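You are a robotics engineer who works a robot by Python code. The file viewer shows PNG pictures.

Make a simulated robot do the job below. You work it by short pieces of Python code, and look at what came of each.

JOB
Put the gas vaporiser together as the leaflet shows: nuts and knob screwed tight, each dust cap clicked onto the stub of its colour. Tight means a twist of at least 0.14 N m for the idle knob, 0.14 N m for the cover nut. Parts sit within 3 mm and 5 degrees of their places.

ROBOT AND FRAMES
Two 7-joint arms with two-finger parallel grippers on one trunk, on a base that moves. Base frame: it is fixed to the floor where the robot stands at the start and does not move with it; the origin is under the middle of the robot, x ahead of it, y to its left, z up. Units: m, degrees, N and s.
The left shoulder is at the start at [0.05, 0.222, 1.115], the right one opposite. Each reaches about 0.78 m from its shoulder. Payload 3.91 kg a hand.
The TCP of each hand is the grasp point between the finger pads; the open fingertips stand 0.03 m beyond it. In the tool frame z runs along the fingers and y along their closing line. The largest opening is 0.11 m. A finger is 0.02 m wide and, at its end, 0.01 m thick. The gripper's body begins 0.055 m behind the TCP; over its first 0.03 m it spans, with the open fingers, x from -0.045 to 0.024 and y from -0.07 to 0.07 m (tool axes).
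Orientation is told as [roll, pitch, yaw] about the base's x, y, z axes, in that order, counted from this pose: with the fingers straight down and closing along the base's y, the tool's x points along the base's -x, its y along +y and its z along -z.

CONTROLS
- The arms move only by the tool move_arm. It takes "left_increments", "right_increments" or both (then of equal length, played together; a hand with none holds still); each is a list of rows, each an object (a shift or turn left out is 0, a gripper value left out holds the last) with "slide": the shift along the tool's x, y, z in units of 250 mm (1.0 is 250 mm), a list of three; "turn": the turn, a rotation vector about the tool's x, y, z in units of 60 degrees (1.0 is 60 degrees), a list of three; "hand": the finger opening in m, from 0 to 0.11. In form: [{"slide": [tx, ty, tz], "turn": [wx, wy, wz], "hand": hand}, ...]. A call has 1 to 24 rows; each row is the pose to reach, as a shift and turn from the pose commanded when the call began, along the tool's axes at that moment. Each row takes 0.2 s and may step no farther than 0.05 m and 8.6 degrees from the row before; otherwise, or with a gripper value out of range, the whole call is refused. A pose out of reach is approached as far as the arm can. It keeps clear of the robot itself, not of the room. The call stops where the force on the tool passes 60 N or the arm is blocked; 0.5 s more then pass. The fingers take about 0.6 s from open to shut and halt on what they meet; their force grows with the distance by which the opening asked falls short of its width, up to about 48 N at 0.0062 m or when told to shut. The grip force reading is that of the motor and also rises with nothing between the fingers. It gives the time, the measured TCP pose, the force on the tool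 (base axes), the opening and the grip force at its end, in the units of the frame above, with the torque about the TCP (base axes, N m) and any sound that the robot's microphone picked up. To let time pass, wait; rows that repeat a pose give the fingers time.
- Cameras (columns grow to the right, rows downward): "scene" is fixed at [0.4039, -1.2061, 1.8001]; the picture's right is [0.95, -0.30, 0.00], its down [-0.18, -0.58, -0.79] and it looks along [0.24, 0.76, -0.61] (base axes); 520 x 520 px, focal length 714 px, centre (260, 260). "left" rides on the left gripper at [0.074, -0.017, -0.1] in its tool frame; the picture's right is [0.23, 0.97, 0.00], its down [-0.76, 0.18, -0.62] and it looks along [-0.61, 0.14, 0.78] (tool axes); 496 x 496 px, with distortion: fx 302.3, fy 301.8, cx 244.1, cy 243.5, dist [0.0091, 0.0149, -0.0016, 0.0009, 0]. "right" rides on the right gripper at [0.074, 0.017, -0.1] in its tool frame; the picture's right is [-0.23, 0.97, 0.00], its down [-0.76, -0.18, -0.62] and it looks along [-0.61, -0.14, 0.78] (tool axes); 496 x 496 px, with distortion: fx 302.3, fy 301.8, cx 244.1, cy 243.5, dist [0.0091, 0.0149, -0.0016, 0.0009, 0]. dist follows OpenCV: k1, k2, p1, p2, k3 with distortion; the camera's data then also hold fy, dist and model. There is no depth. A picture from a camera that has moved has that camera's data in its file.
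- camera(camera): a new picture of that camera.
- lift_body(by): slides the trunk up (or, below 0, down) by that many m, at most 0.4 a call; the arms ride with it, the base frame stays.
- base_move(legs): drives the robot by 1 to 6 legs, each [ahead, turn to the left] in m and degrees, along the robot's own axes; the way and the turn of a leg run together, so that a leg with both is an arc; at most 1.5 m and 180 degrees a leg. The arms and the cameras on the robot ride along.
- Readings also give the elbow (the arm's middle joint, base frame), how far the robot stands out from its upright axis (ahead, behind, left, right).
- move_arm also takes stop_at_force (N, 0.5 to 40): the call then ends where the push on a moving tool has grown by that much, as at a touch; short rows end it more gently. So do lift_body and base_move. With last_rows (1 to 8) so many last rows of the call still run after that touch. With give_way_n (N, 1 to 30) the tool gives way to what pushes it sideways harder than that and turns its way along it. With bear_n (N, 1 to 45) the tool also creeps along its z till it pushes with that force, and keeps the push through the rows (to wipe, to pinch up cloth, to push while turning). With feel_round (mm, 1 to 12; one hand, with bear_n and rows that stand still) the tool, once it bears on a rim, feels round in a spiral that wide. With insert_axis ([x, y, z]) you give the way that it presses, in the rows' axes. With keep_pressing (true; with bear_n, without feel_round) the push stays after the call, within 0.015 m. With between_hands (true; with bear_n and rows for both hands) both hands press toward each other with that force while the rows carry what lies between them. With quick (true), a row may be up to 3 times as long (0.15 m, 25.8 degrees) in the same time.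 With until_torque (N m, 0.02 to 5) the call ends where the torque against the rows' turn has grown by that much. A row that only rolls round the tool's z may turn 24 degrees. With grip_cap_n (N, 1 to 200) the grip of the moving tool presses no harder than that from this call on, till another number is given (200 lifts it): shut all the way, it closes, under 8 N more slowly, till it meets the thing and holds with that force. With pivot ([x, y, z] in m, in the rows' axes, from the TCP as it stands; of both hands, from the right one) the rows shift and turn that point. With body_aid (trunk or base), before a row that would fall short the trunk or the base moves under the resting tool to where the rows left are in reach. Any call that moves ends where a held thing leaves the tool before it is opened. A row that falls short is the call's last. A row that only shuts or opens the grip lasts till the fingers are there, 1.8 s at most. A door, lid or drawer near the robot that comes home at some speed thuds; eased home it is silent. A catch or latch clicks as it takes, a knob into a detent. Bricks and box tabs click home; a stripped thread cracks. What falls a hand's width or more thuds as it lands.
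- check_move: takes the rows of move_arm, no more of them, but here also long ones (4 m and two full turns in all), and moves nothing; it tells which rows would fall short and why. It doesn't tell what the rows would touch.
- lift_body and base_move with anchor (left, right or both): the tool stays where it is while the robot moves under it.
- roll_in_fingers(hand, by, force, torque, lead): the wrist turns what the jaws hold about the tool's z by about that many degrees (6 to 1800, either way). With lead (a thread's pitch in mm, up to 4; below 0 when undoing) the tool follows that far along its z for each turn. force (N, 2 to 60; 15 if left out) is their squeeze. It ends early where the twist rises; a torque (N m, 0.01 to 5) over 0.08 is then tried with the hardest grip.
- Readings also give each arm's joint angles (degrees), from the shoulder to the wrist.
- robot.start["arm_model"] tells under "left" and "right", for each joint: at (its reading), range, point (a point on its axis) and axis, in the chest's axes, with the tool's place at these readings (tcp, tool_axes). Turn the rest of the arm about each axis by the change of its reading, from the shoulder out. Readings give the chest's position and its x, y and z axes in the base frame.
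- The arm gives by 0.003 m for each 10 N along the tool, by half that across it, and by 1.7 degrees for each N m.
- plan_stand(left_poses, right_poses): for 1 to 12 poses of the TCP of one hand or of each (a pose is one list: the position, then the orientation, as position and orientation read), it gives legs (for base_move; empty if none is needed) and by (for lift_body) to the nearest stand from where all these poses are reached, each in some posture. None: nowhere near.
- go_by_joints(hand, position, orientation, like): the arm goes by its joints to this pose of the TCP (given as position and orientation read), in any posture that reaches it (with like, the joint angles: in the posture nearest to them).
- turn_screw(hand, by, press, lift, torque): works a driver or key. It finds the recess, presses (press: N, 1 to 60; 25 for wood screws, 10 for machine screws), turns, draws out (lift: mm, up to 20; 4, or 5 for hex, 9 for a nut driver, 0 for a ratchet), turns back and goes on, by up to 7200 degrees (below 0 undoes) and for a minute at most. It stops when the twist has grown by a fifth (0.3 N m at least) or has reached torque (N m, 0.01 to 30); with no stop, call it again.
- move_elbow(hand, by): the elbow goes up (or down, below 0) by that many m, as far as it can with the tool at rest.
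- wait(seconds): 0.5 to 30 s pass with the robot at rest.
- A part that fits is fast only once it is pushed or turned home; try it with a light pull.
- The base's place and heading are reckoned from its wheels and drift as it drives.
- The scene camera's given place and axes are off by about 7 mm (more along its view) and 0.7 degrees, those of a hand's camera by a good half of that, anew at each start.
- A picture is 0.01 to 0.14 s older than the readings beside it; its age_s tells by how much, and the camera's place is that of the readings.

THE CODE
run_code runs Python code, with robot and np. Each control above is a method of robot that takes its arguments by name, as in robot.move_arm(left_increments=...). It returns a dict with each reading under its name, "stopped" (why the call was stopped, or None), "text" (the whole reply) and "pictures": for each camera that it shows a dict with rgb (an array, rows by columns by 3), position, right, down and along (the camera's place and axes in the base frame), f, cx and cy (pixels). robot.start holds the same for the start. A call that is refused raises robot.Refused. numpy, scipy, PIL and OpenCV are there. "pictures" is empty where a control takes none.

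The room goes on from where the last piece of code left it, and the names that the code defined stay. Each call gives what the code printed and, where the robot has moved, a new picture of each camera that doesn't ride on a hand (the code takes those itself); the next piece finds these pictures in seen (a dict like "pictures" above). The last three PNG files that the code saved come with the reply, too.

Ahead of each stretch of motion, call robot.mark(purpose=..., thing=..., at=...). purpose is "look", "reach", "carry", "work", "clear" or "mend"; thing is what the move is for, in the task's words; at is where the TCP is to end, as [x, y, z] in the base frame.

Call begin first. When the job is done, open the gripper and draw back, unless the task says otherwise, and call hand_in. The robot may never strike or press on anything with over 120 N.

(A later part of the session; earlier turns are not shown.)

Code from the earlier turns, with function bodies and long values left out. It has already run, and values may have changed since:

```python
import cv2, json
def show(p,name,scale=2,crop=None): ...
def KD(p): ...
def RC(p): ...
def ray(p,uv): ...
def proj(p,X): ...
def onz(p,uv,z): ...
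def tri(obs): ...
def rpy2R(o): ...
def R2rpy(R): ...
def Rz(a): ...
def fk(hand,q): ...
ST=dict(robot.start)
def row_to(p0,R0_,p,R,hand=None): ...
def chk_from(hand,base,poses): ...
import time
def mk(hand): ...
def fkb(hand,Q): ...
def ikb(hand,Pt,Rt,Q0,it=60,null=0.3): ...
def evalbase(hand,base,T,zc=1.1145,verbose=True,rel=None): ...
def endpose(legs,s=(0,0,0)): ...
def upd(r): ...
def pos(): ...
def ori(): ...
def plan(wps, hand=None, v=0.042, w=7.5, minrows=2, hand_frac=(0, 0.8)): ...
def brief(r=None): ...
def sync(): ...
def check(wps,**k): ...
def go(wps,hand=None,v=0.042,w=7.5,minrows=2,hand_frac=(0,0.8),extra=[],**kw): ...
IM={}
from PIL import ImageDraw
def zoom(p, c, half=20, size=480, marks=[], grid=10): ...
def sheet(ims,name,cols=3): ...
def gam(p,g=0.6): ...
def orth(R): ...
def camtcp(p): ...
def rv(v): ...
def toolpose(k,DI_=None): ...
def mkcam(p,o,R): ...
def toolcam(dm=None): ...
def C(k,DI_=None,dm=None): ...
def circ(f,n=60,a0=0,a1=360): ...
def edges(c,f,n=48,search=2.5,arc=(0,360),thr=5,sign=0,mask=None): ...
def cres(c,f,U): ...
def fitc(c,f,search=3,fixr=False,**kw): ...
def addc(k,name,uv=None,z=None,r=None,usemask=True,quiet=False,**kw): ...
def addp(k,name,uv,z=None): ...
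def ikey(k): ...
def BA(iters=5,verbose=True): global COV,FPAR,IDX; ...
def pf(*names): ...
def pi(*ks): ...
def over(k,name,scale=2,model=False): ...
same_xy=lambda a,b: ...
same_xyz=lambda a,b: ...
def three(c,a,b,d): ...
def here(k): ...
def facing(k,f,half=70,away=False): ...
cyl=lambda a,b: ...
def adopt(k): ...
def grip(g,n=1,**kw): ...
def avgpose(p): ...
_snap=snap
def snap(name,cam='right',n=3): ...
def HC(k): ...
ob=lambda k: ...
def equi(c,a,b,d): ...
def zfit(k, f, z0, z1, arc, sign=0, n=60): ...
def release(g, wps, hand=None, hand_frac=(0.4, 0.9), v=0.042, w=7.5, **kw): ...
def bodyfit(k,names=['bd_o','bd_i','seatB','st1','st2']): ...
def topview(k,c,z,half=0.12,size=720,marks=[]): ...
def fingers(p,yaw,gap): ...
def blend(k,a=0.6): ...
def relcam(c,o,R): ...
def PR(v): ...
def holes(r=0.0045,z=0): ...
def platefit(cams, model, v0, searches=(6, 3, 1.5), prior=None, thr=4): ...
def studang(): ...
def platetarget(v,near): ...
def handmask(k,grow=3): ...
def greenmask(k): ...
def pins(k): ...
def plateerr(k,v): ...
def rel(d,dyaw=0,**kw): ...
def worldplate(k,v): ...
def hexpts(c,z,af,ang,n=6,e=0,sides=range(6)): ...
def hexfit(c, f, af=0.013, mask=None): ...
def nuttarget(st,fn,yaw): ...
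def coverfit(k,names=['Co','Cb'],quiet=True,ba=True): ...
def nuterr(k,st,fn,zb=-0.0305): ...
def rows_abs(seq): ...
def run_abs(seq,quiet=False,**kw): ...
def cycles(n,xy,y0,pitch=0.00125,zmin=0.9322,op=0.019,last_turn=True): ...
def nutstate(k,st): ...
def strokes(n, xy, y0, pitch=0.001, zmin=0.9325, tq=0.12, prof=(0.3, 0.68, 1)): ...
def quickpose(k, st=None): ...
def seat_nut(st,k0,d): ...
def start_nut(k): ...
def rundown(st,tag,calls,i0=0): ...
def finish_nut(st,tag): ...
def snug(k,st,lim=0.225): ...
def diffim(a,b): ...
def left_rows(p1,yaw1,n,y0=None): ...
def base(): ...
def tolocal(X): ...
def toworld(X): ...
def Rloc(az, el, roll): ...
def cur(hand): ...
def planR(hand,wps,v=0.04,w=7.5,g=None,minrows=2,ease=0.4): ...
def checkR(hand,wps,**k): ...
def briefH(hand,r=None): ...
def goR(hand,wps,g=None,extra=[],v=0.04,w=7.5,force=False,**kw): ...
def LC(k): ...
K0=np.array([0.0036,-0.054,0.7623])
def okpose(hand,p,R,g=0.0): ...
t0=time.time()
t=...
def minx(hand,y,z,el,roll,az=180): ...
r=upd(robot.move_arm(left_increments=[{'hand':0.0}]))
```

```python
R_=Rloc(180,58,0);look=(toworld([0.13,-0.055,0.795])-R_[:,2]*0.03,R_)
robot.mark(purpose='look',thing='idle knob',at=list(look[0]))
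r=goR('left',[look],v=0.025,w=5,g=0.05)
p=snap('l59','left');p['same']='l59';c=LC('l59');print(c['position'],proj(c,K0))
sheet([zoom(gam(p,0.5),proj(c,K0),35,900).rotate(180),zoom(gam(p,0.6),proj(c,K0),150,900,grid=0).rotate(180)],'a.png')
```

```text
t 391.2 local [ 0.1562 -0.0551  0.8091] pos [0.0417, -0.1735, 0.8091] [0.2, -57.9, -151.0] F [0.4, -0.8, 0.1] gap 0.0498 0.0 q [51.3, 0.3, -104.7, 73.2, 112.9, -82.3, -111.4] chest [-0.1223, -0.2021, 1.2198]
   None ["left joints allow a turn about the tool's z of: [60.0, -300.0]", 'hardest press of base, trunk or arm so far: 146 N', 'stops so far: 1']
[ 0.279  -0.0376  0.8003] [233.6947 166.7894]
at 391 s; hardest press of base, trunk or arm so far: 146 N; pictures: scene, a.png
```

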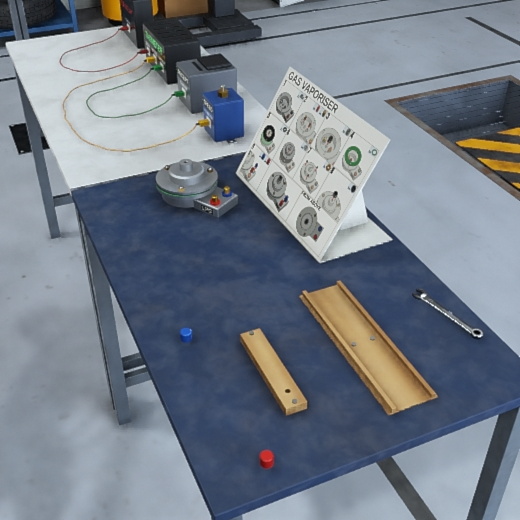

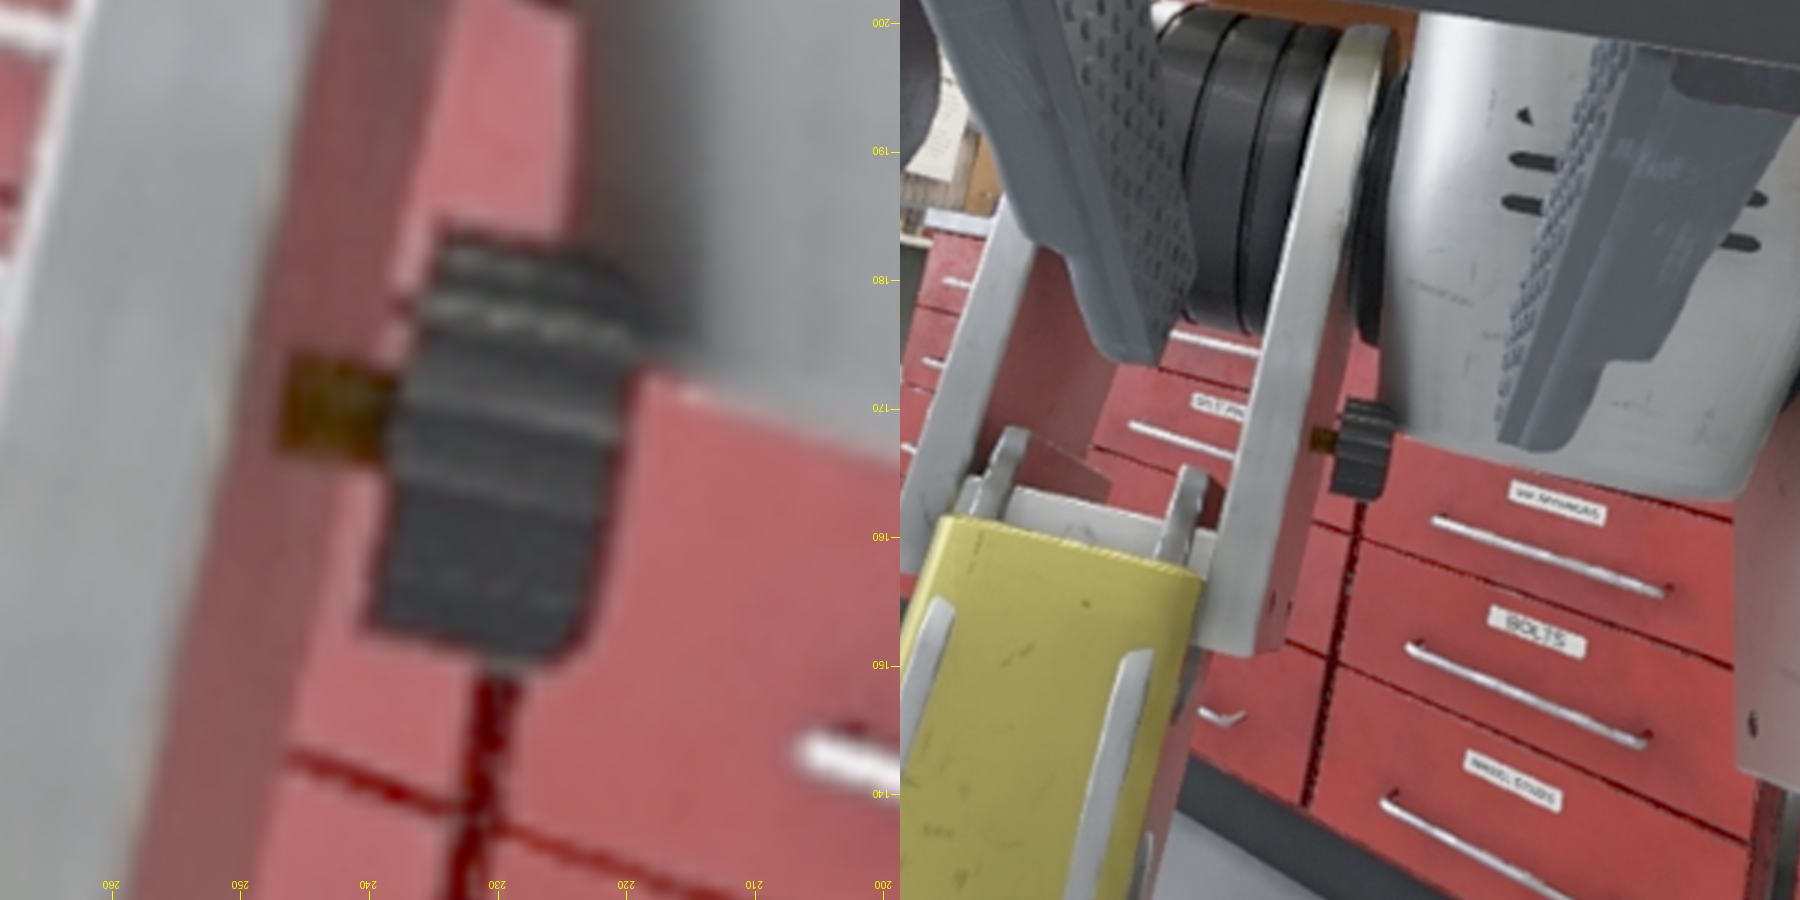

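```python
K1,e=tri([(LC('l57'),(189.7,263)),(LC('l58'),(231,175)),(LC('l59'),(229.7,166.3))]);print(K1,e)
for h in('right','left'):
  for z in(0.032,0.045):
    for yaw in(0,90):
        X=toworld([0.05,-0.35 if h=='right' else 0.35,z])
        r=robot.plan_stand(**{h+'_poses':[[*X,0,0,yaw]]});print(h,z,yaw,r['text'].replace('\n',' '))
b=base()
for X in[(1.055,-0.258,0.882),(1.08,-0.31,0.882),(1.10,-0.365,0.882)]:
    r=robot.plan_stand(right_poses=[[*X,0,0,-70]]);print(X,r['text'].replace('\n',' '),endpose(r['legs'],b) if r['legs'] else None)
    r=robot.plan_stand(left_poses=[[*X,0,0,-70]]);print(X,r['text'].replace('\n',' '),endpose(r['legs'],b) if r['legs'] else None)
```

```text
[ 0.0055 -0.0519  0.7634] [array([ 0.4, -0.2]), array([-1.7, -0.4]), array([1.6, 0.9])]
right 0.032 0 legs: None by: None
right 0.032 90 legs: None by: None
right 0.045 0 legs: None by: None
right 0.045 90 legs: None by: None
left 0.032 0 legs: None by: None
left 0.032 90 legs: None by: None
left 0.045 0 legs: None by: None
left 0.045 90 legs: None by: None
(1.055, -0.258, 0.882) legs: [[0.0, -38.7], [0.4802, 0.0], [0.0, 68.7]] by: -0.3 [ 0.3525 -0.2798 59.4   ]
(1.055, -0.258, 0.882) legs: [[0.0, -61.9], [1.275, 0.0], [0.0, 61.9]] by: 0.0 [ 0.9539 -0.8873 29.4   ]
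(1.08, -0.31, 0.882) legs: [[0.0, -38.7], [0.4802, 0.0], [0.0, 68.7]] by: -0.3 [ 0.3525 -0.2798 59.4   ]
(1.08, -0.31, 0.882) legs: [[0.0, -61.9], [1.275, 0.0], [0.0, 61.9]] by: 0.0 [ 0.9539 -0.8873 29.4   ]
(1.1, -0.365, 0.882) legs: [[0.0, -38.7], [0.4802, 0.0], [0.0, 68.7]] by: -0.3 [ 0.3525 -0.2798 59.4   ]
(1.1, -0.365, 0.882) legs: [[0.0, -65.0], [1.2415, 0.0], [0.0, 65.0]] by: 0.0 [ 0.8881 -0.9249 29.4   ]
at 391 s; hardest press of base, trunk or arm so far: 146 N; pictures: scene
```

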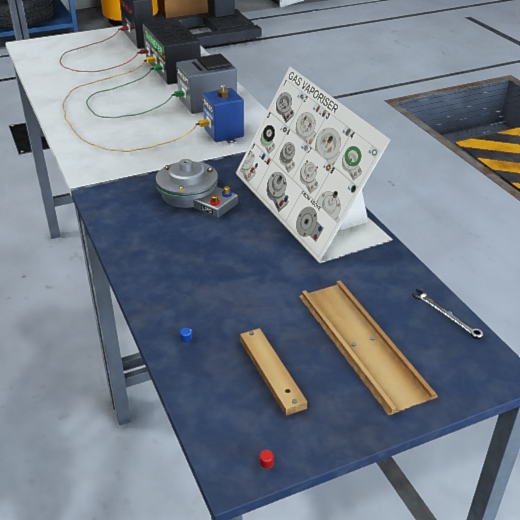

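```python
import time
print(ST.keys())
for z in [0.40,0.3,0.2,0.15,0.1,0.07,0.05,0.03]:
    for ori in ([0,0,30],[0,0,120],[0,0,-60],[0,-20,30],[0,20,30]):
        try:
            r=robot.plan_stand(left_poses=[[0.1,0.2,z]+ori])
            print(z,ori,r.get('text','')[:160] if isinstance(r,dict) else r)
        except Exception as e:
            print(z,ori,'EXC',str(e)[:150])
```

```text
dict_keys(['stopped', 'text', 'clock', 'left_position', 'left_orientation', 'left_wrist_force', 'left_moment', 'left_finger_gap', 'left_finger_force', 'left_joint angles', 'left_elbow', 'right_position', 'right_orientation', 'right_wrist_force', 'right_moment', 'right_finger_gap', 'right_finger_force', 'right_joint angles', 'right_elbow', 'trunk travel left (down, up)', 'robot x, y, heading', 'stands out', 'chest position', 'chest axes', 'pictures', 'arm_model', "right joints allow a turn about the tool's z of", 'left_mean force', 'right_mean force', 'stopped in row 7 (right hand)', 'stopped in row 9 (right hand)', 'stopped in row 10 (right hand)', 'stopped in row 8 (right hand)', 'stopped in row 11 (right hand)', 'stopped in row 13 (right hand)', 'stopped in row 3 (right hand)', 'heard', 'stopped in row 2 (right hand)', 'right hand out of reach, approached as far as the arm can', "left joints allow a turn about the tool's z of", 'the trunk leant on something, up to 73 N', 'hardest press of base, trunk or arm so far', 'stops so far', 'the trunk leant on something, up to 75 N'])
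0.4 [0, 0, 30] legs: []
by: -0.3
0.4 [0, 0, 120] legs: []
by: -0.3
0.4 [0, 0, -60] legs: []
by: -0.3
0.4 [0, -20, 30] legs: []
by: -0.3
0.4 [0, 20, 30] legs: []
by: -0.4
0.3 [0, 0, 30] legs: []
by: -0.4
0.3 [0, 0, 120] legs: []
by: -0.4
0.3 [0, 0, -60] legs: []
by: -0.4
0.3 [0, -20, 30] legs: []
by: -0.4
0.3 [0, 20, 30] legs: [[0.075, 0.0]]
by: -0.4
0.2 [0, 0, 30] legs: [[0.0, -26.6], [0.1677, 0.0], [0.0, 26.6]]
by: -0.4
0.2 [0, 0, 120] legs: [[0.0, -26.6], [0.1677, 0.0], [0.0, 26.6]]
by: -0.4
0.2 [0, 0, -60] legs: [[0.0, -18.4], [0.2372, 0.0], [0.0, 18.4]]
by: -0.4
0.2 [0, -20, 30] legs: [[0.0, -26.6], [0.1677, 0.0], [0.0, 26.6]]
by: -0.4
0.2 [0, 20, 30] legs: [[0.0, -18.4], [0.2372, 0.0], [0.0, 3.4]]
by: -0.4
0.15 [0, 0, 30] legs: [[0.0, -26.6], [0.1677, 0.0], [0.0, 11.6]]
by: -0.4
0.15 [0, 0, 120] legs: [[0.0, -26.6], [0.1677, 0.0], [0.0, 11.6]]
by: -0.4
0.15 [0, 0, -60] legs: [[0.0, -18.4], [0.2372, 0.0], [0.0, 18.4]]
by: -0.4
0.15 [0, -20, 30] legs: [[0.0, -26.6], [0.1677, 0.0], [0.0, 26.6]]
by: -0.4
0.15 [0, 20, 30] legs: [[0.0, -18.4], [0.2372, 0.0], [0.0, 3.4]]
by: -0.4
0.1 [0, 0, 30] legs: [[0.0, -26.6], [0.1677, 0.0], [0.0, 11.6]]
by: -0.4
0.1 [0, 0, 120] legs: [[0.0, -26.6], [0.1677, 0.0], [0.0, 11.6]]
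by: -0.4
0.1 [0, 0, -60] legs: [[0.0, -18.4], [0.2372, 0.0], [0.0, 18.4]]
by: -0.4
0.1 [0, -20, 30] legs: [[0.0, -26.6], [0.1677, 0.0], [0.0, 11.6]]
by: -0.4
0.1 [0, 20, 30] legs: None
by: None
0.07 [0, 0, 30] legs: None
by: None
0.07 [0, 0, 120] legs: None
by: None
0.07 [0, 0, -60] legs: None
by: None
0.07 [0, -20, 30] legs: None
by: None
0.07 [0, 20, 30] legs: None
by: None
0.05 [0, 0, 30] legs: None
by: None
0.05 [0, 0, 120] legs: None
by: None
0.05 [0, 0, -60] legs: None
by: None
0.05 [0, -20, 30] legs: None
by: None
0.05 [0, 20, 30] legs: None
by: None
0.03 [0, 0, 30] legs: None
by: None
0.03 [0, 0, 120] legs: None
by: None
0.03 [0, 0, -60] legs: None
by: None
0.03 [0, -20, 30] legs: None
by: None
0.03 [0, 20, 30] legs: None
by: None
at 391 s; hardest press of base, trunk or arm so far: 146 N; pictures: scene
```

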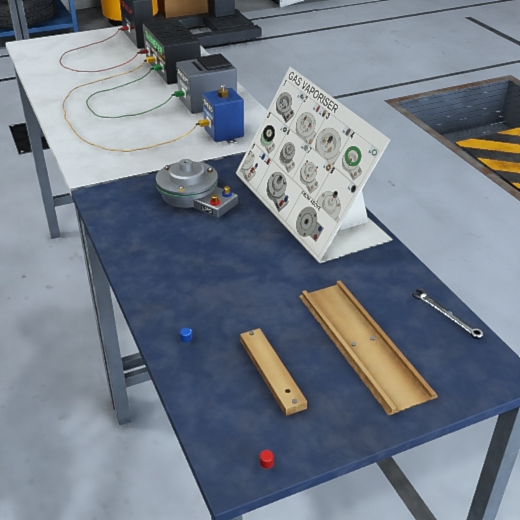

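```python
for k in ['trunk travel left (down, up)','robot x, y, heading','stands out','chest position','chest axes','left_position','left_orientation','left_joint angles','right_joint angles']:
    print(k, ST[k])
for z in [0.095,0.09,0.085,0.08,0.075]:
    for ori in ([0,0,30],[0,-10,30],[0,0,120]):
        r=robot.plan_stand(left_poses=[[0.1,0.2,z]+ori])
        print(z,ori,r.get('text','').replace('\n',' ')[:160])
p=robot.camera(camera='left')['pictures']['left']
from PIL import Image
Image.fromarray(p['rgb']).resize((992,992),Image.LANCZOS).save('a.png')
p=robot.camera(camera='right')['pictures']['right']
Image.fromarray(p['rgb']).resize((744,744),Image.LANCZOS).save('b.png')
```

```text
trunk travel left (down, up) [-0.461, 0.022]
robot x, y, heading [-0.1214, -0.2022, 29.4]
stands out [0.37, 0.293, 0.293, 0.792]
chest position [-0.1223, -0.2021, 1.2198]
chest axes [[0.8716, 0.4901, 0.0], [-0.4901, 0.8716, 0.0], [0.0, 0.0, 1.0]]
left_position [0.0417, -0.1735, 0.8091]
left_orientation [0.2, -57.9, -151.0]
left_joint angles [51.3, 0.3, -104.7, 73.2, 112.9, -82.3, -111.4]
right_joint angles [106.1, 146.1, -91.2, 64.9, -105.3, 91.5, 13.0]
0.095 [0, 0, 30] legs: None by: None
0.095 [0, -10, 30] legs: None by: None
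0.095 [0, 0, 120] legs: None by: None
0.09 [0, 0, 30] legs: None by: None
0.09 [0, -10, 30] legs: None by: None
0.09 [0, 0, 120] legs: None by: None
0.085 [0, 0, 30] legs: None by: None
0.085 [0, -10, 30] legs: None by: None
0.085 [0, 0, 120] legs: None by: None
0.08 [0, 0, 30] legs: None by: None
0.08 [0, -10, 30] legs: None by: None
0.08 [0, 0, 120] legs: None by: None
0.075 [0, 0, 30] legs: None by: None
0.075 [0, -10, 30] legs: None by: None
0.075 [0, 0, 120] legs: None by: None
at 391 s; hardest press of base, trunk or arm so far: 146 N; pictures: scene, a.png, b.png
```

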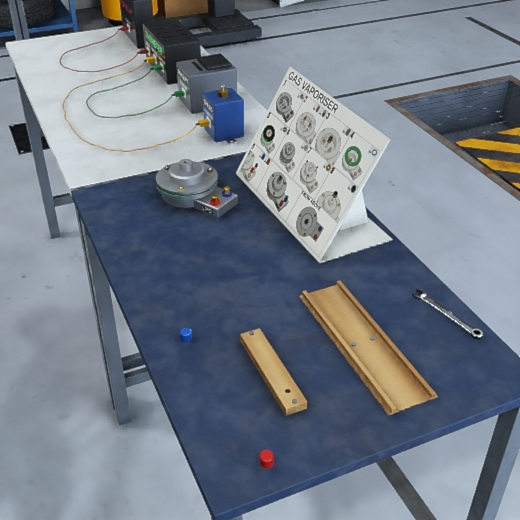

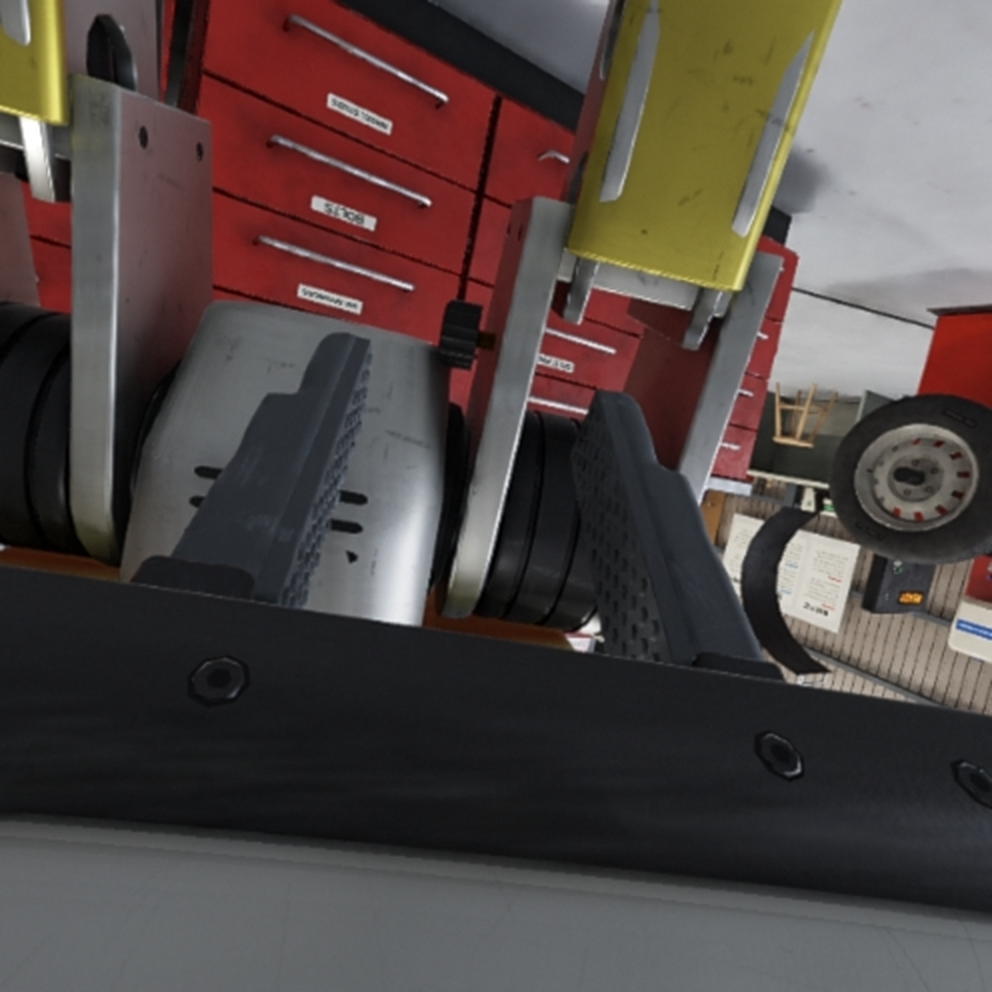

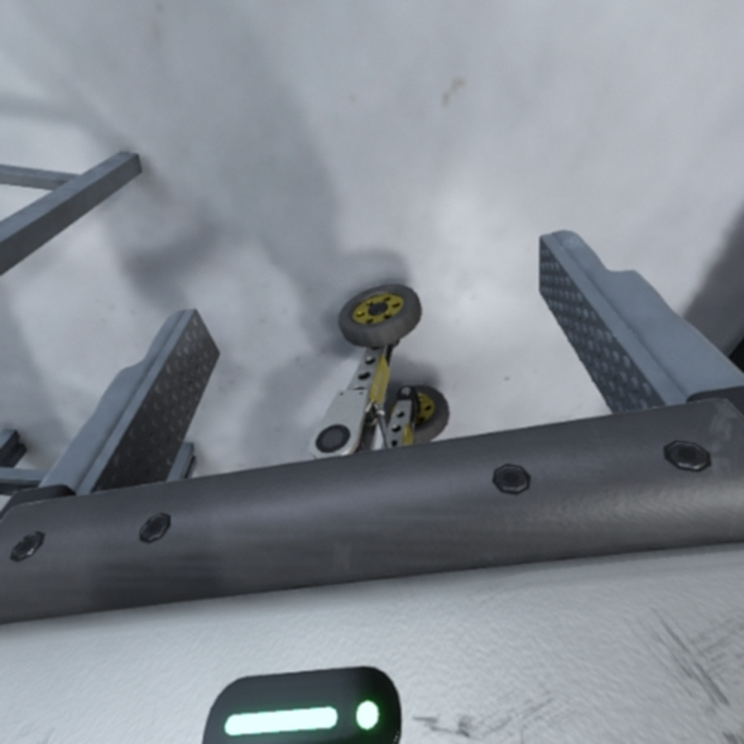

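```python
for z in [0.0999,0.099,0.098,0.097,0.096]:
    r=robot.plan_stand(left_poses=[[0.1,0.2,z,0,0,30]]);print(z,r['text'].replace('\n',' '))
# finer probing: targets at several local places, is any reachable without a drive?
import itertools
best=[]
for x in [-0.05,0.0,0.05,0.1,0.15,0.2]:
    row=[]
    for y in [0.25,0.3,0.33,0.36,0.39]:
        lo=None
        for z in [0.12,0.11,0.1,0.095,0.09,0.085,0.08,0.07,0.06]:
            w=toworld([x,y,z])
            t=robot.plan_stand(left_poses=[[float(w[0]),float(w[1]),z,0,0,119.4]])['text']
            if 'legs: []' in t: lo=z
            else: break
        row.append(lo)
    print(x,row)
```

```text
0.0999 legs: [[0.0, -26.6], [0.1677, 0.0], [0.0, 11.6]] by: -0.4
0.099 legs: [[0.0, -26.6], [0.3354, 0.0], [0.0, 26.6]] by: -0.4
0.098 legs: [[0.0, -21.8], [0.4039, 0.0], [0.0, 36.8]] by: -0.4
0.097 legs: [[0.0, -21.8], [0.4039, 0.0], [0.0, 36.8]] by: -0.4
0.096 legs: None by: None
-0.05 [None, None, None, None, None]
0.0 [None, None, None, None, None]
0.05 [None, None, None, None, None]
0.1 [None, None, None, None, 0.1]
0.15 [None, None, None, 0.1, None]
0.2 [None, None, 0.11, 0.11, None]
at 391 s; hardest press of base, trunk or arm so far: 146 N; pictures: scene
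```

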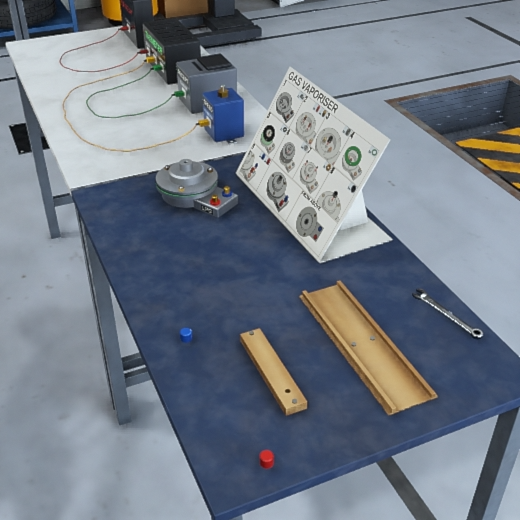

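```python
import re
for (x,y) in [(0.15,0.36),(0.1,0.39),(0.19,0.33),(0.21,0.28),(0.22,0.22)]:
  for (az,el,roll) in [(55,0,0),(55,15,0),(55,15,90),(55,15,180),(55,15,-90)]:
    R_=Rloc(az,el,roll);lo=None
    for z in np.arange(0.53,0.44,-0.005):
        ok,t=okpose('left',toworld([x,y,z]),R_,0.05)
        if ok: lo=round(float(z),3)
        else: break
    print((x,y),(az,el,roll),lo,t[-200:].replace('\n',' '))
```

```text
(0.15, 0.36) (55, 0, 0) 0.47  would meet the robot's body; short by 0.495 m and 122.0 degrees; the last pose is in reach with the trunk moved by -0.05 m; with body_aid the robot looks for a place from which the rows are in reach)
(0.15, 0.36) (55, 15, 0) 0.465  would meet the robot's body; short by 0.498 m and 118.0 degrees; the last pose is in reach with the trunk moved by -0.05 m; with body_aid the robot looks for a place from which the rows are in reach)
(0.15, 0.36) (55, 15, 90) 0.465 rm would meet the robot's body; short by 0.5 m and 144.0 degrees; the last pose is in reach with the trunk moved by -0.05 m; with body_aid the robot looks for a place from which the rows are in reach)
(0.15, 0.36) (55, 15, 180) 0.465 m would meet the robot's body; short by 0.499 m and 82.0 degrees; the last pose is in reach with the trunk moved by -0.05 m; with body_aid the robot looks for a place from which the rows are in reach)
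(0.15, 0.36) (55, 15, -90) 0.465 m would meet the robot's body; short by 0.497 m and 66.0 degrees; the last pose is in reach with the trunk moved by -0.05 m; with body_aid the robot looks for a place from which the rows are in reach)
(0.1, 0.39) (55, 0, 0) 0.47  would meet the robot's body; short by 0.519 m and 122.0 degrees; the last pose is in reach with the trunk moved by -0.05 m; with body_aid the robot looks for a place from which the rows are in reach)
(0.1, 0.39) (55, 15, 0) 0.465  would meet the robot's body; short by 0.522 m and 118.0 degrees; the last pose is in reach with the trunk moved by -0.05 m; with body_aid the robot looks for a place from which the rows are in reach)
(0.1, 0.39) (55, 15, 90) 0.465  would meet the robot's body; short by 0.523 m and 144.0 degrees; the last pose is in reach with the trunk moved by -0.05 m; with body_aid the robot looks for a place from which the rows are in reach)
(0.1, 0.39) (55, 15, 180) 0.465 m would meet the robot's body; short by 0.522 m and 81.0 degrees; the last pose is in reach with the trunk moved by -0.05 m; with body_aid the robot looks for a place from which the rows are in reach)
(0.1, 0.39) (55, 15, -90) 0.465 m would meet the robot's body; short by 0.521 m and 66.0 degrees; the last pose is in reach with the trunk moved by -0.05 m; with body_aid the robot looks for a place from which the rows are in reach)
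(0.19, 0.33) (55, 0, 0) 0.47  would meet the robot's body; short by 0.476 m and 122.0 degrees; the last pose is in reach with the trunk moved by -0.05 m; with body_aid the robot looks for a place from which the rows are in reach)
(0.19, 0.33) (55, 15, 0) 0.465  would meet the robot's body; short by 0.479 m and 118.0 degrees; the last pose is in reach with the trunk moved by -0.05 m; with body_aid the robot looks for a place from which the rows are in reach)
(0.19, 0.33) (55, 15, 90) 0.465 m would meet the robot's body; short by 0.48 m and 144.0 degrees; the last pose is in reach with the trunk moved by -0.05 m; with body_aid the robot looks for a place from which the rows are in reach)
(0.19, 0.33) (55, 15, 180) 0.465 m would meet the robot's body; short by 0.479 m and 82.0 degrees; the last pose is in reach with the trunk moved by -0.05 m; with body_aid the robot looks for a place from which the rows are in reach)
(0.19, 0.33) (55, 15, -90) 0.465 m would meet the robot's body; short by 0.478 m and 66.0 degrees; the last pose is in reach with the trunk moved by -0.05 m; with body_aid the robot looks for a place from which the rows are in reach)
(0.21, 0.28) (55, 0, 0) 0.47  would meet the robot's body; short by 0.444 m and 122.0 degrees; the last pose is in reach with the trunk moved by -0.05 m; with body_aid the robot looks for a place from which the rows are in reach)
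(0.21, 0.28) (55, 15, 0) None m would meet the robot's body; short by 0.396 m and 116.0 degrees; the last pose is in reach with the trunk moved by -0.3 m; with body_aid the robot looks for a place from which the rows are in reach)
(0.21, 0.28) (55, 15, 90) 0.465  would meet the robot's body; short by 0.449 m and 144.0 degrees; the last pose is in reach with the trunk moved by -0.05 m; with body_aid the robot looks for a place from which the rows are in reach)
(0.21, 0.28) (55, 15, 180) 0.465 m would meet the robot's body; short by 0.448 m and 82.0 degrees; the last pose is in reach with the trunk moved by -0.05 m; with body_aid the robot looks for a place from which the rows are in reach)
(0.21, 0.28) (55, 15, -90) 0.465 m would meet the robot's body; short by 0.447 m and 66.0 degrees; the last pose is in reach with the trunk moved by -0.05 m; with body_aid the robot looks for a place from which the rows are in reach)
(0.22, 0.22) (55, 0, 0) 0.47  would meet the robot's body; short by 0.409 m and 122.0 degrees; the last pose is in reach with the trunk moved by -0.05 m; with body_aid the robot looks for a place from which the rows are in reach)
(0.22, 0.22) (55, 15, 0) 0.53  would meet the robot's body; short by 0.361 m and 116.0 degrees; the last pose is in reach with the trunk moved by -0.05 m; with body_aid the robot looks for a place from which the rows are in reach)
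(0.22, 0.22) (55, 15, 90) None osture reaches the last pose from here; it does with the base -0.1 m ahead and 0.0 to the left and the trunk moved by -0.15; with body_aid the robot looks for a place from which the rows are in reach)
(0.22, 0.22) (55, 15, 180) 0.515 0 to the left and the trunk moved by -0.15; it does with the tool turned by [-12.0, -9.0, -3.0] degrees about the base axes; with body_aid the robot looks for a place from which the rows are in reach)
(0.22, 0.22) (55, 15, -90) None osture reaches the last pose from here; it does with the base -0.1 m ahead and 0.0 to the left and the trunk moved by -0.15; with body_aid the robot looks for a place from which the rows are in reach)
at 391 s; hardest press of base, trunk or arm so far: 146 N; pictures: scene
```

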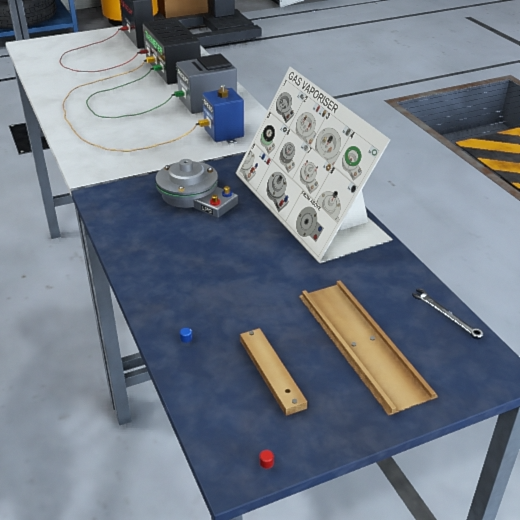

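```python
snap('s60','scene',6)
p=snap('l60','left',6);p['same']='l60'
a=topview('s60',(1.078,-0.307),0.853,half=0.12,size=720)
b=topview('s60',(0.8,-0.15),0.849,half=0.7,size=720)
im=Image.new('RGB',(1440,720));im.paste(a,(0,0));im.paste(b,(720,0));im.save('a.png')
zoom(IM['l60'],(232,180),half=60,size=900).save('b.png')
# which earlier hand pictures saw the spanner?
for k,p in IM.items():
    if p['cam']=='right':
        try:
            c=C(k);X=np.array([1.078,-0.307,0.853]);d=(X-c['position'])@c['along'];u=proj(c,X)
            if d>0.05 and 20<u[0]<476 and 10<u[1]<290: print(k,u.round(),round(float(np.linalg.norm(X-c['position'])),3))
        except Exception as e: pass
```

```text
r1 [ 23. 238.] 0.872
r2 [378. 287.] 0.519
at 391 s; hardest press of base, trunk or arm so far: 146 N; pictures: a.png, b.png
```

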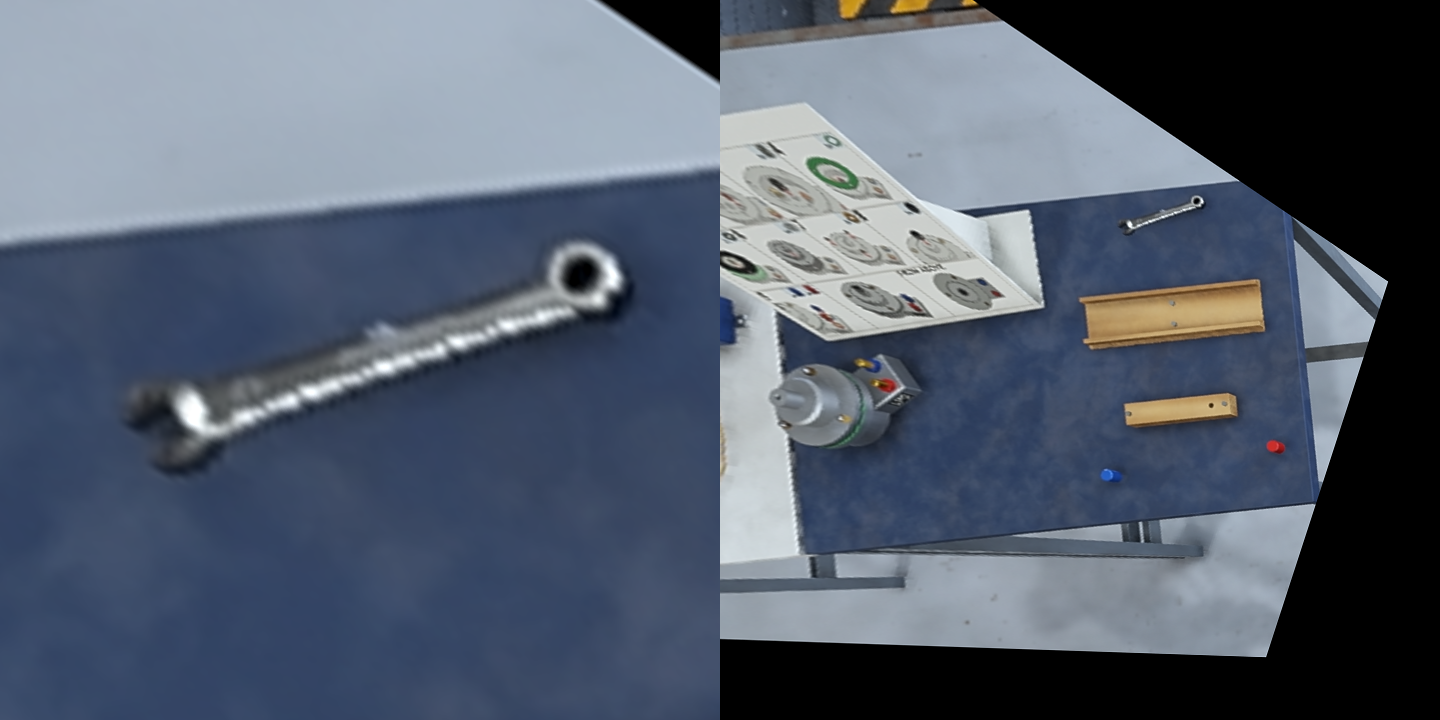

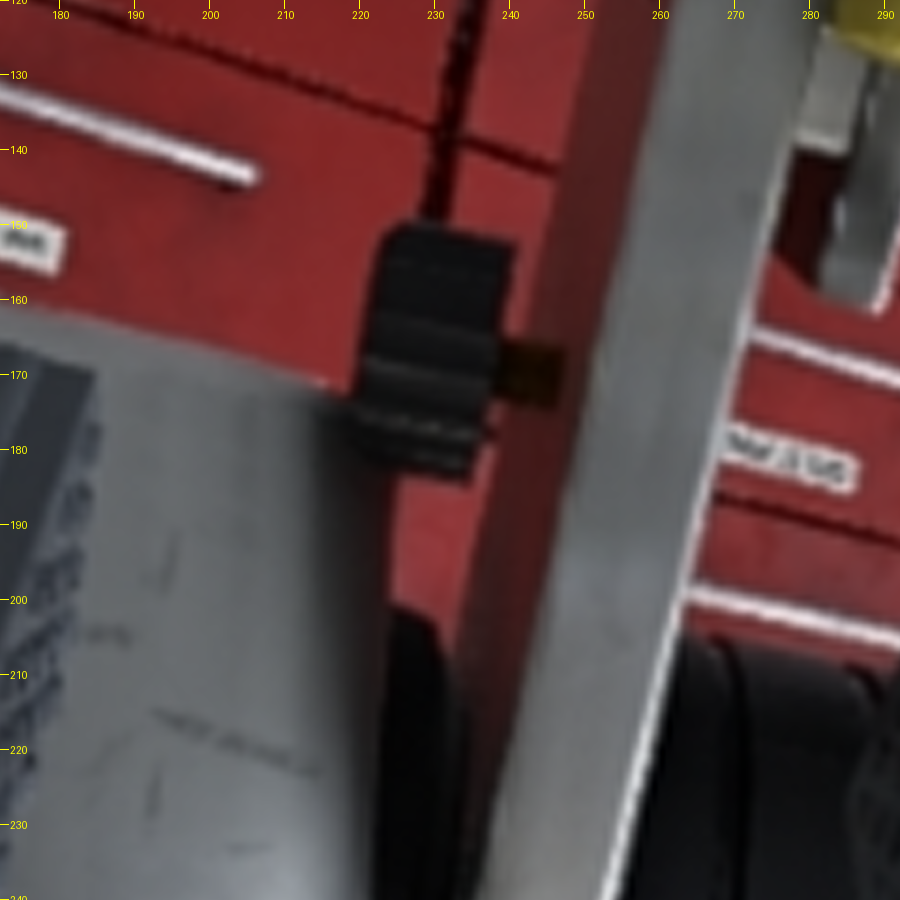

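```python
X=np.array([1.078,-0.307,0.853])
ims=[zoom(IM['s60'],proj(C('s60'),X),half=45,size=700),zoom(IM['r2'],proj(C('r2'),X),half=75,size=700)]
im=Image.new('RGB',(1400,700));[im.paste(a,(700*i,0)) for i,a in enumerate(ims)];im.save('a.png')
out=[]
for k,p in IM.items():
    if p['cam']=='left':
        d=(X-p['position'])@p['along'];u=proj(p,X)
        if d>0.05 and 10<u[0]<486 and 10<u[1]<300: print(k,u.round(),round(float(np.linalg.norm(X-p['position'])),3));out.append((k,u))
ims=[zoom(IM['r1'],proj(C('r1'),X),half=45,size=700)]
if out: ims.append(zoom(IM[out[0][0]],out[0][1],half=45,size=700))
im=Image.new('RGB',(1400,700));[im.paste(a,(700*i,0)) for i,a in enumerate(ims)];im.save('b.png')
Image.fromarray(IM['s51']['rgb']).resize((1040,1040),Image.LANCZOS).save('c.png')
```

```text
at 391 s; hardest press of base, trunk or arm so far: 146 N; pictures: a.png, b.png, c.png
```

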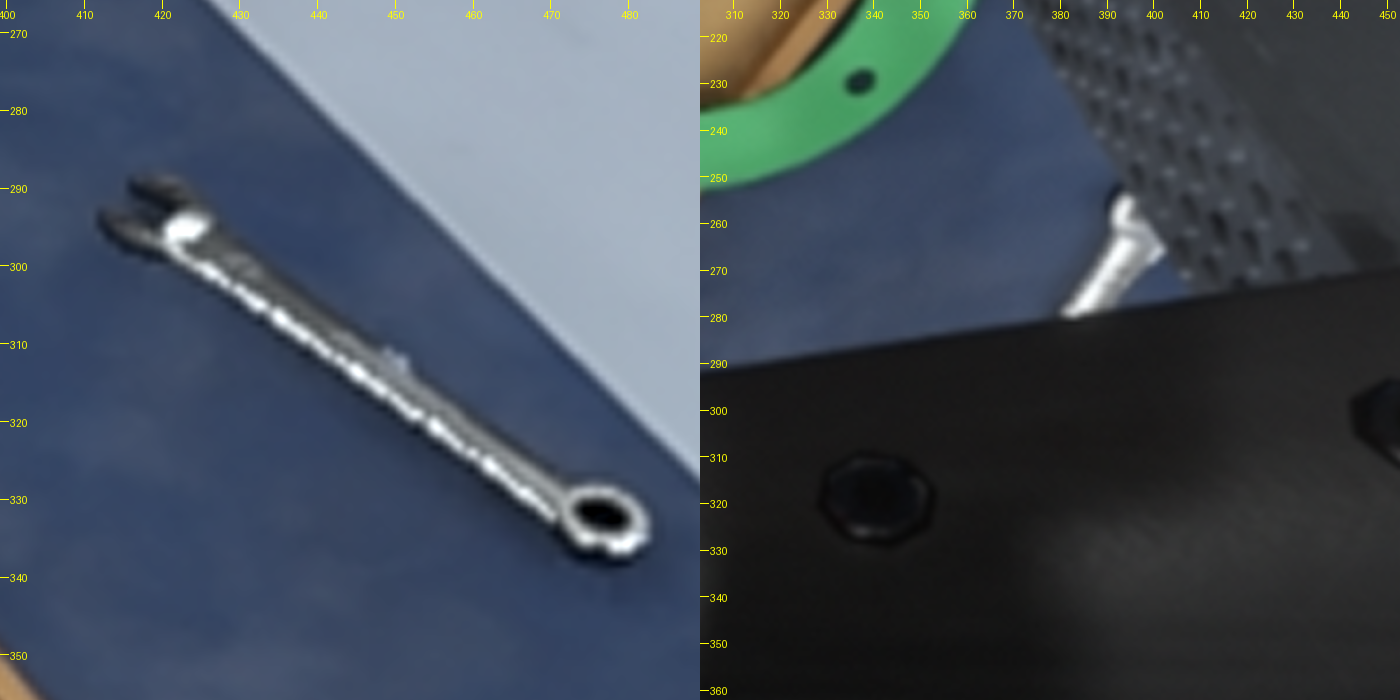

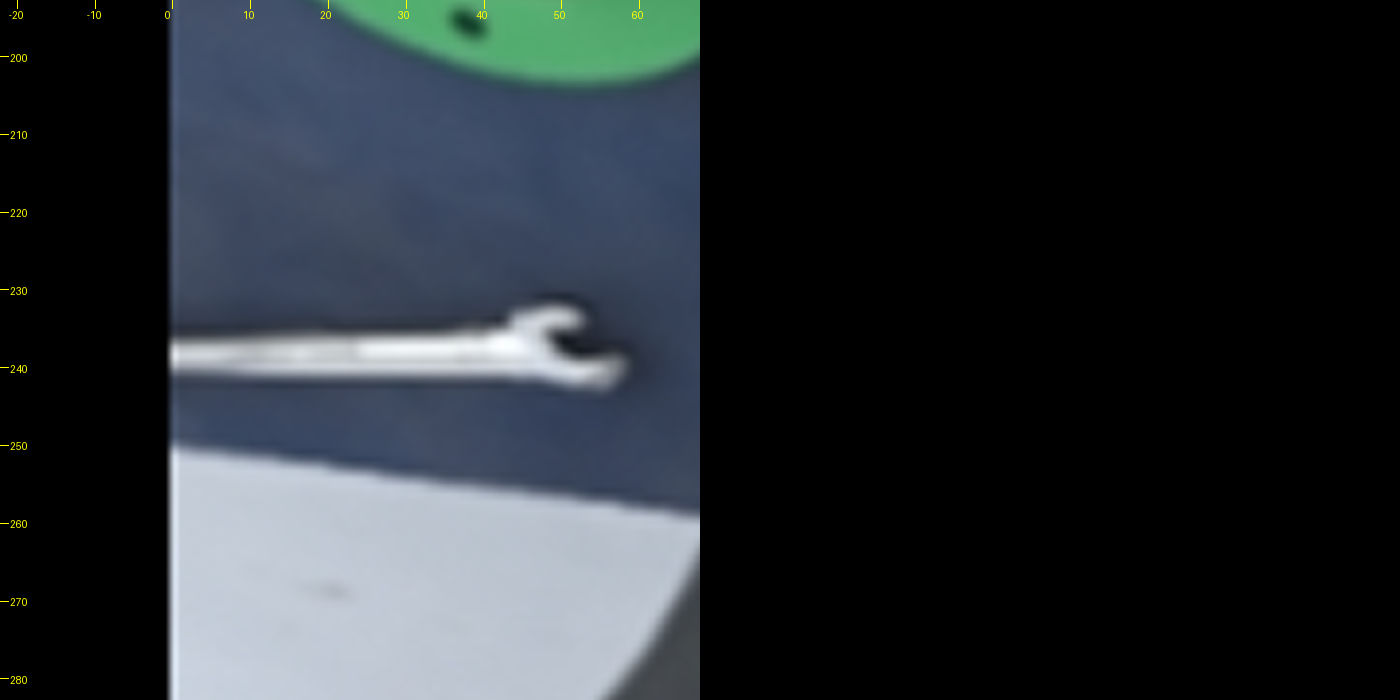

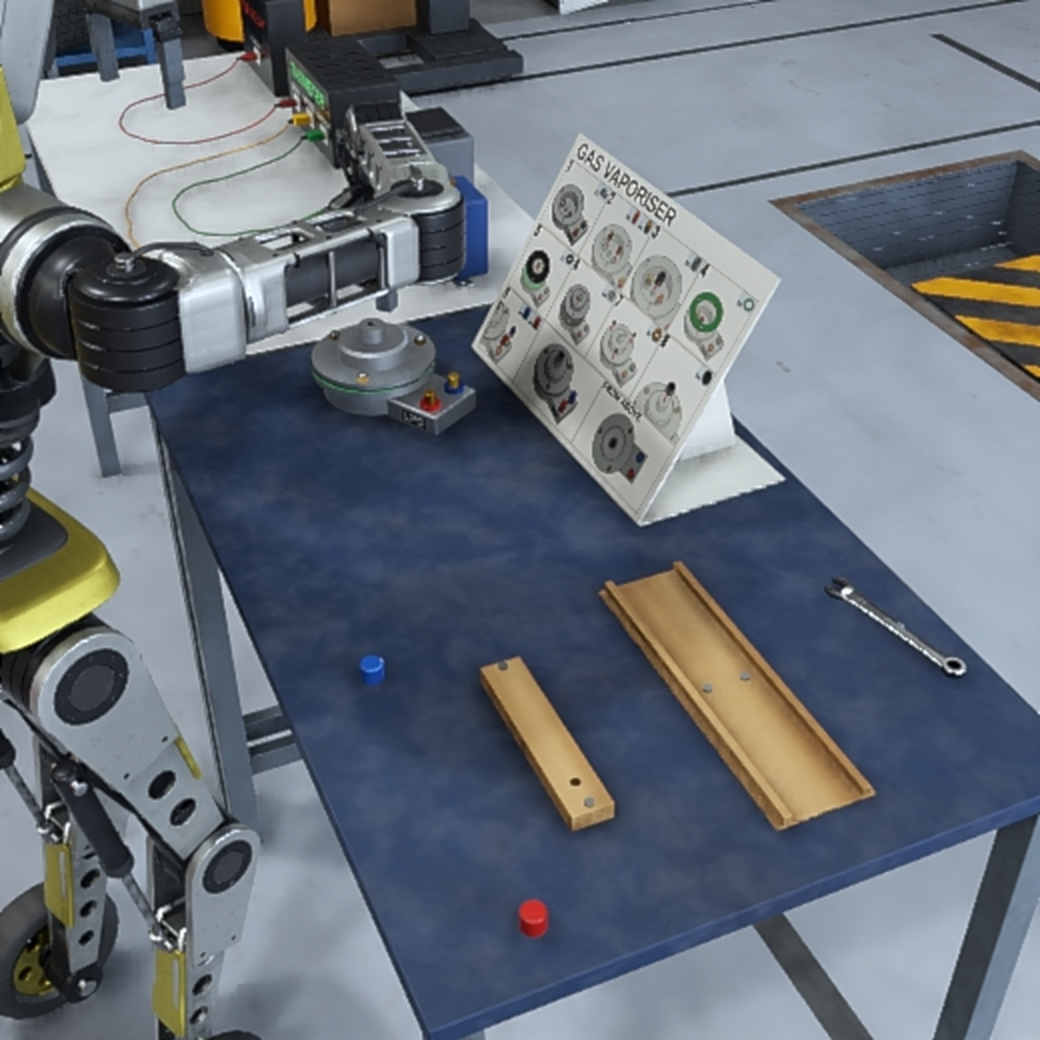

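```python
p=_snap('r60','right',3)
c=C('s51')
# outer right hip disc: intersect with the plane local x=0 at the working stand
b=np.array([0.2635,0.0167,0]);n=Rz(29.6)@[1,0,0]
for nm,u in dict(hip=(48,337),knee=(113,432)).items():
    d=ray(c,np.array(u,float));t=((b-c['position'])@n)/(d@n);print(nm,Rz(-29.6)@(c['position']+t*d-b))
def floorview(k,c=(0.4,-0.9),half=1.3,size=480):
    p=IM[k];g=np.linspace(half,-half,size);X,Y=np.meshgrid(g,g,indexing='ij')
    P=np.c_[X.ravel()+c[0],Y.ravel()+c[1],np.zeros(size*size)]
    U=proj(p,P);Xc=(P-p['position'])@RC(p);bad=(Xc[:,2]<0.05)|(np.hypot(Xc[:,0],Xc[:,1])>1.3*Xc[:,2]);U[bad]=-10
    U=U.reshape(size,size,2).astype(np.float32)
    im=Image.fromarray(cv2.remap(p['rgb'],U[...,0],U[...,1],cv2.INTER_LINEAR));d=ImageDraw.Draw(im)
    f=lambda q:((half-(q[1]-c[1]))/(2*half)*(size-1),(half-(q[0]-c[0]))/(2*half)*(size-1))
    T=[(0.41,0.386),(0.525,-0.6),(1.15,-0.53),(1.035,0.456),(0.41,0.386)];d.line([f(q) for q in T],fill=(255,0,255))
    for q in [(-0.12,-0.2),(0.2,-0.8),(0.8,-1.0)]:
        a=f(q);r=0.4/(2*half)*size;d.ellipse([a[0]-r,a[1]-r,a[0]+r,a[1]+r],outline=(0,255,0))
    d.text((5,5),k,fill=(255,255,0));return im
cand=[]
for k,p in IM.items():
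    if p['cam']=='scene': continue
    s=0
    for q in [(0.2,-0.9),(0.5,-1.1),(0.9,-1.0),(0.9,-1.3),(0.3,-1.3),(1.2,-1.0),(-0.1,-1.0)]:
        X=np.array([*q,0.]);d=(X-p['position'])@p['along'];u=proj(p,X)
        if d>0.3 and 0<u[0]<496 and 0<u[1]<300: s+=1
    if s: cand.append((s,k))
print(sorted(cand,reverse=True))
ks=[k for s,k in sorted(cand,reverse=True)][:5]+['r60']
im=Image.new('RGB',(1440,960));[im.paste(floorview(k),(480*(i%3),480*(i//3))) for i,k in enumerate(ks)];im.save('a.png')
```

```text
hip [-0.     -0.1118  0.7993]
knee [-0.     -0.2907  0.6532]
[(7, 'r5'), (7, 'r41'), (7, 'r40'), (7, 'r4'), (7, 'r3'), (7, 'l57'), (7, 'l56'), (7, 'l55'), (6, 'r44'), (6, 'r43'), (6, 'r26'), (6, 'r25'), (6, 'r2'), (5, 'r35'), (5, 'r34'), (5, 'r31'), (5, 'r30'), (5, 'l54'), (4, 'r52'), (4, 'r47'), (4, 'r46'), (4, 'r11'), (3, 'r37'), (3, 'r36'), (3, 'r12'), (2, 'r6'), (2, 'r42d'), (2, 'r42c'), (2, 'r42b'), (2, 'r42'), (2, 'r32'), (2, 'r21'), (2, 'r20'), (2, 'r19'), (2, 'r15'), (2, 'r10'), (2, 'n3_fs'), (2, 'n3_5'), (2, 'n3_4'), (2, 'n3_3'), (2, 'n3_2'), (2, 'n3_1'), (2, 'n3_0'), (2, 'n1_6'), (2, 'n1_5'), (1, 'r9'), (1, 'r8'), (1, 'r7'), (1, 'r60'), (1, 'r56'), (1, 'r55'), (1, 'r33'), (1, 'r29'), (1, 'r28'), (1, 'r27'), (1, 'r17'), (1, 'r16'), (1, 'n3_f'), (1, 'n2_5'), (1, 'n2_4'), (1, 'n2_3'), (1, 'n2_2'), (1, 'n2_1'), (1, 'n2_0'), (1, 'l58')]
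at 391 s; hardest press of base, trunk or arm so far: 146 N; pictures: a.png
```

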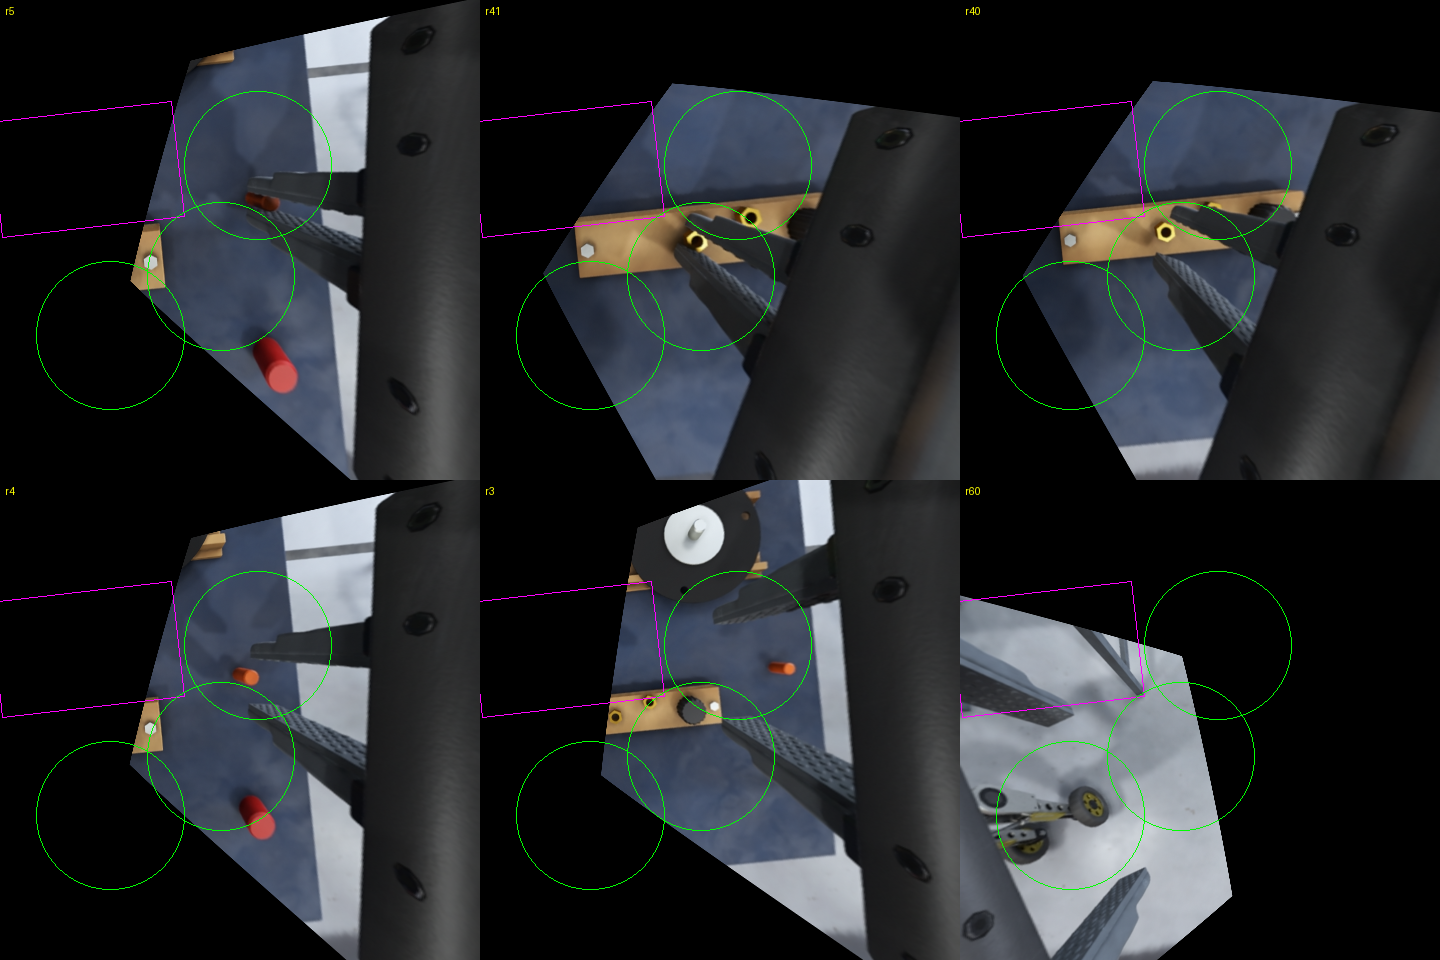

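```python
ks=['l54','l55','l57']
im=Image.new('RGB',(1488,976))
for i,k in enumerate(ks):
    im.paste(floorview(k),(496*i,0));im.paste(Image.fromarray(IM[k]['rgb'][::-1,::-1]),(496*i,480))
im.save('a.png')
```

```text
at 391 s; hardest press of base, trunk or arm so far: 146 N; pictures: a.png
```

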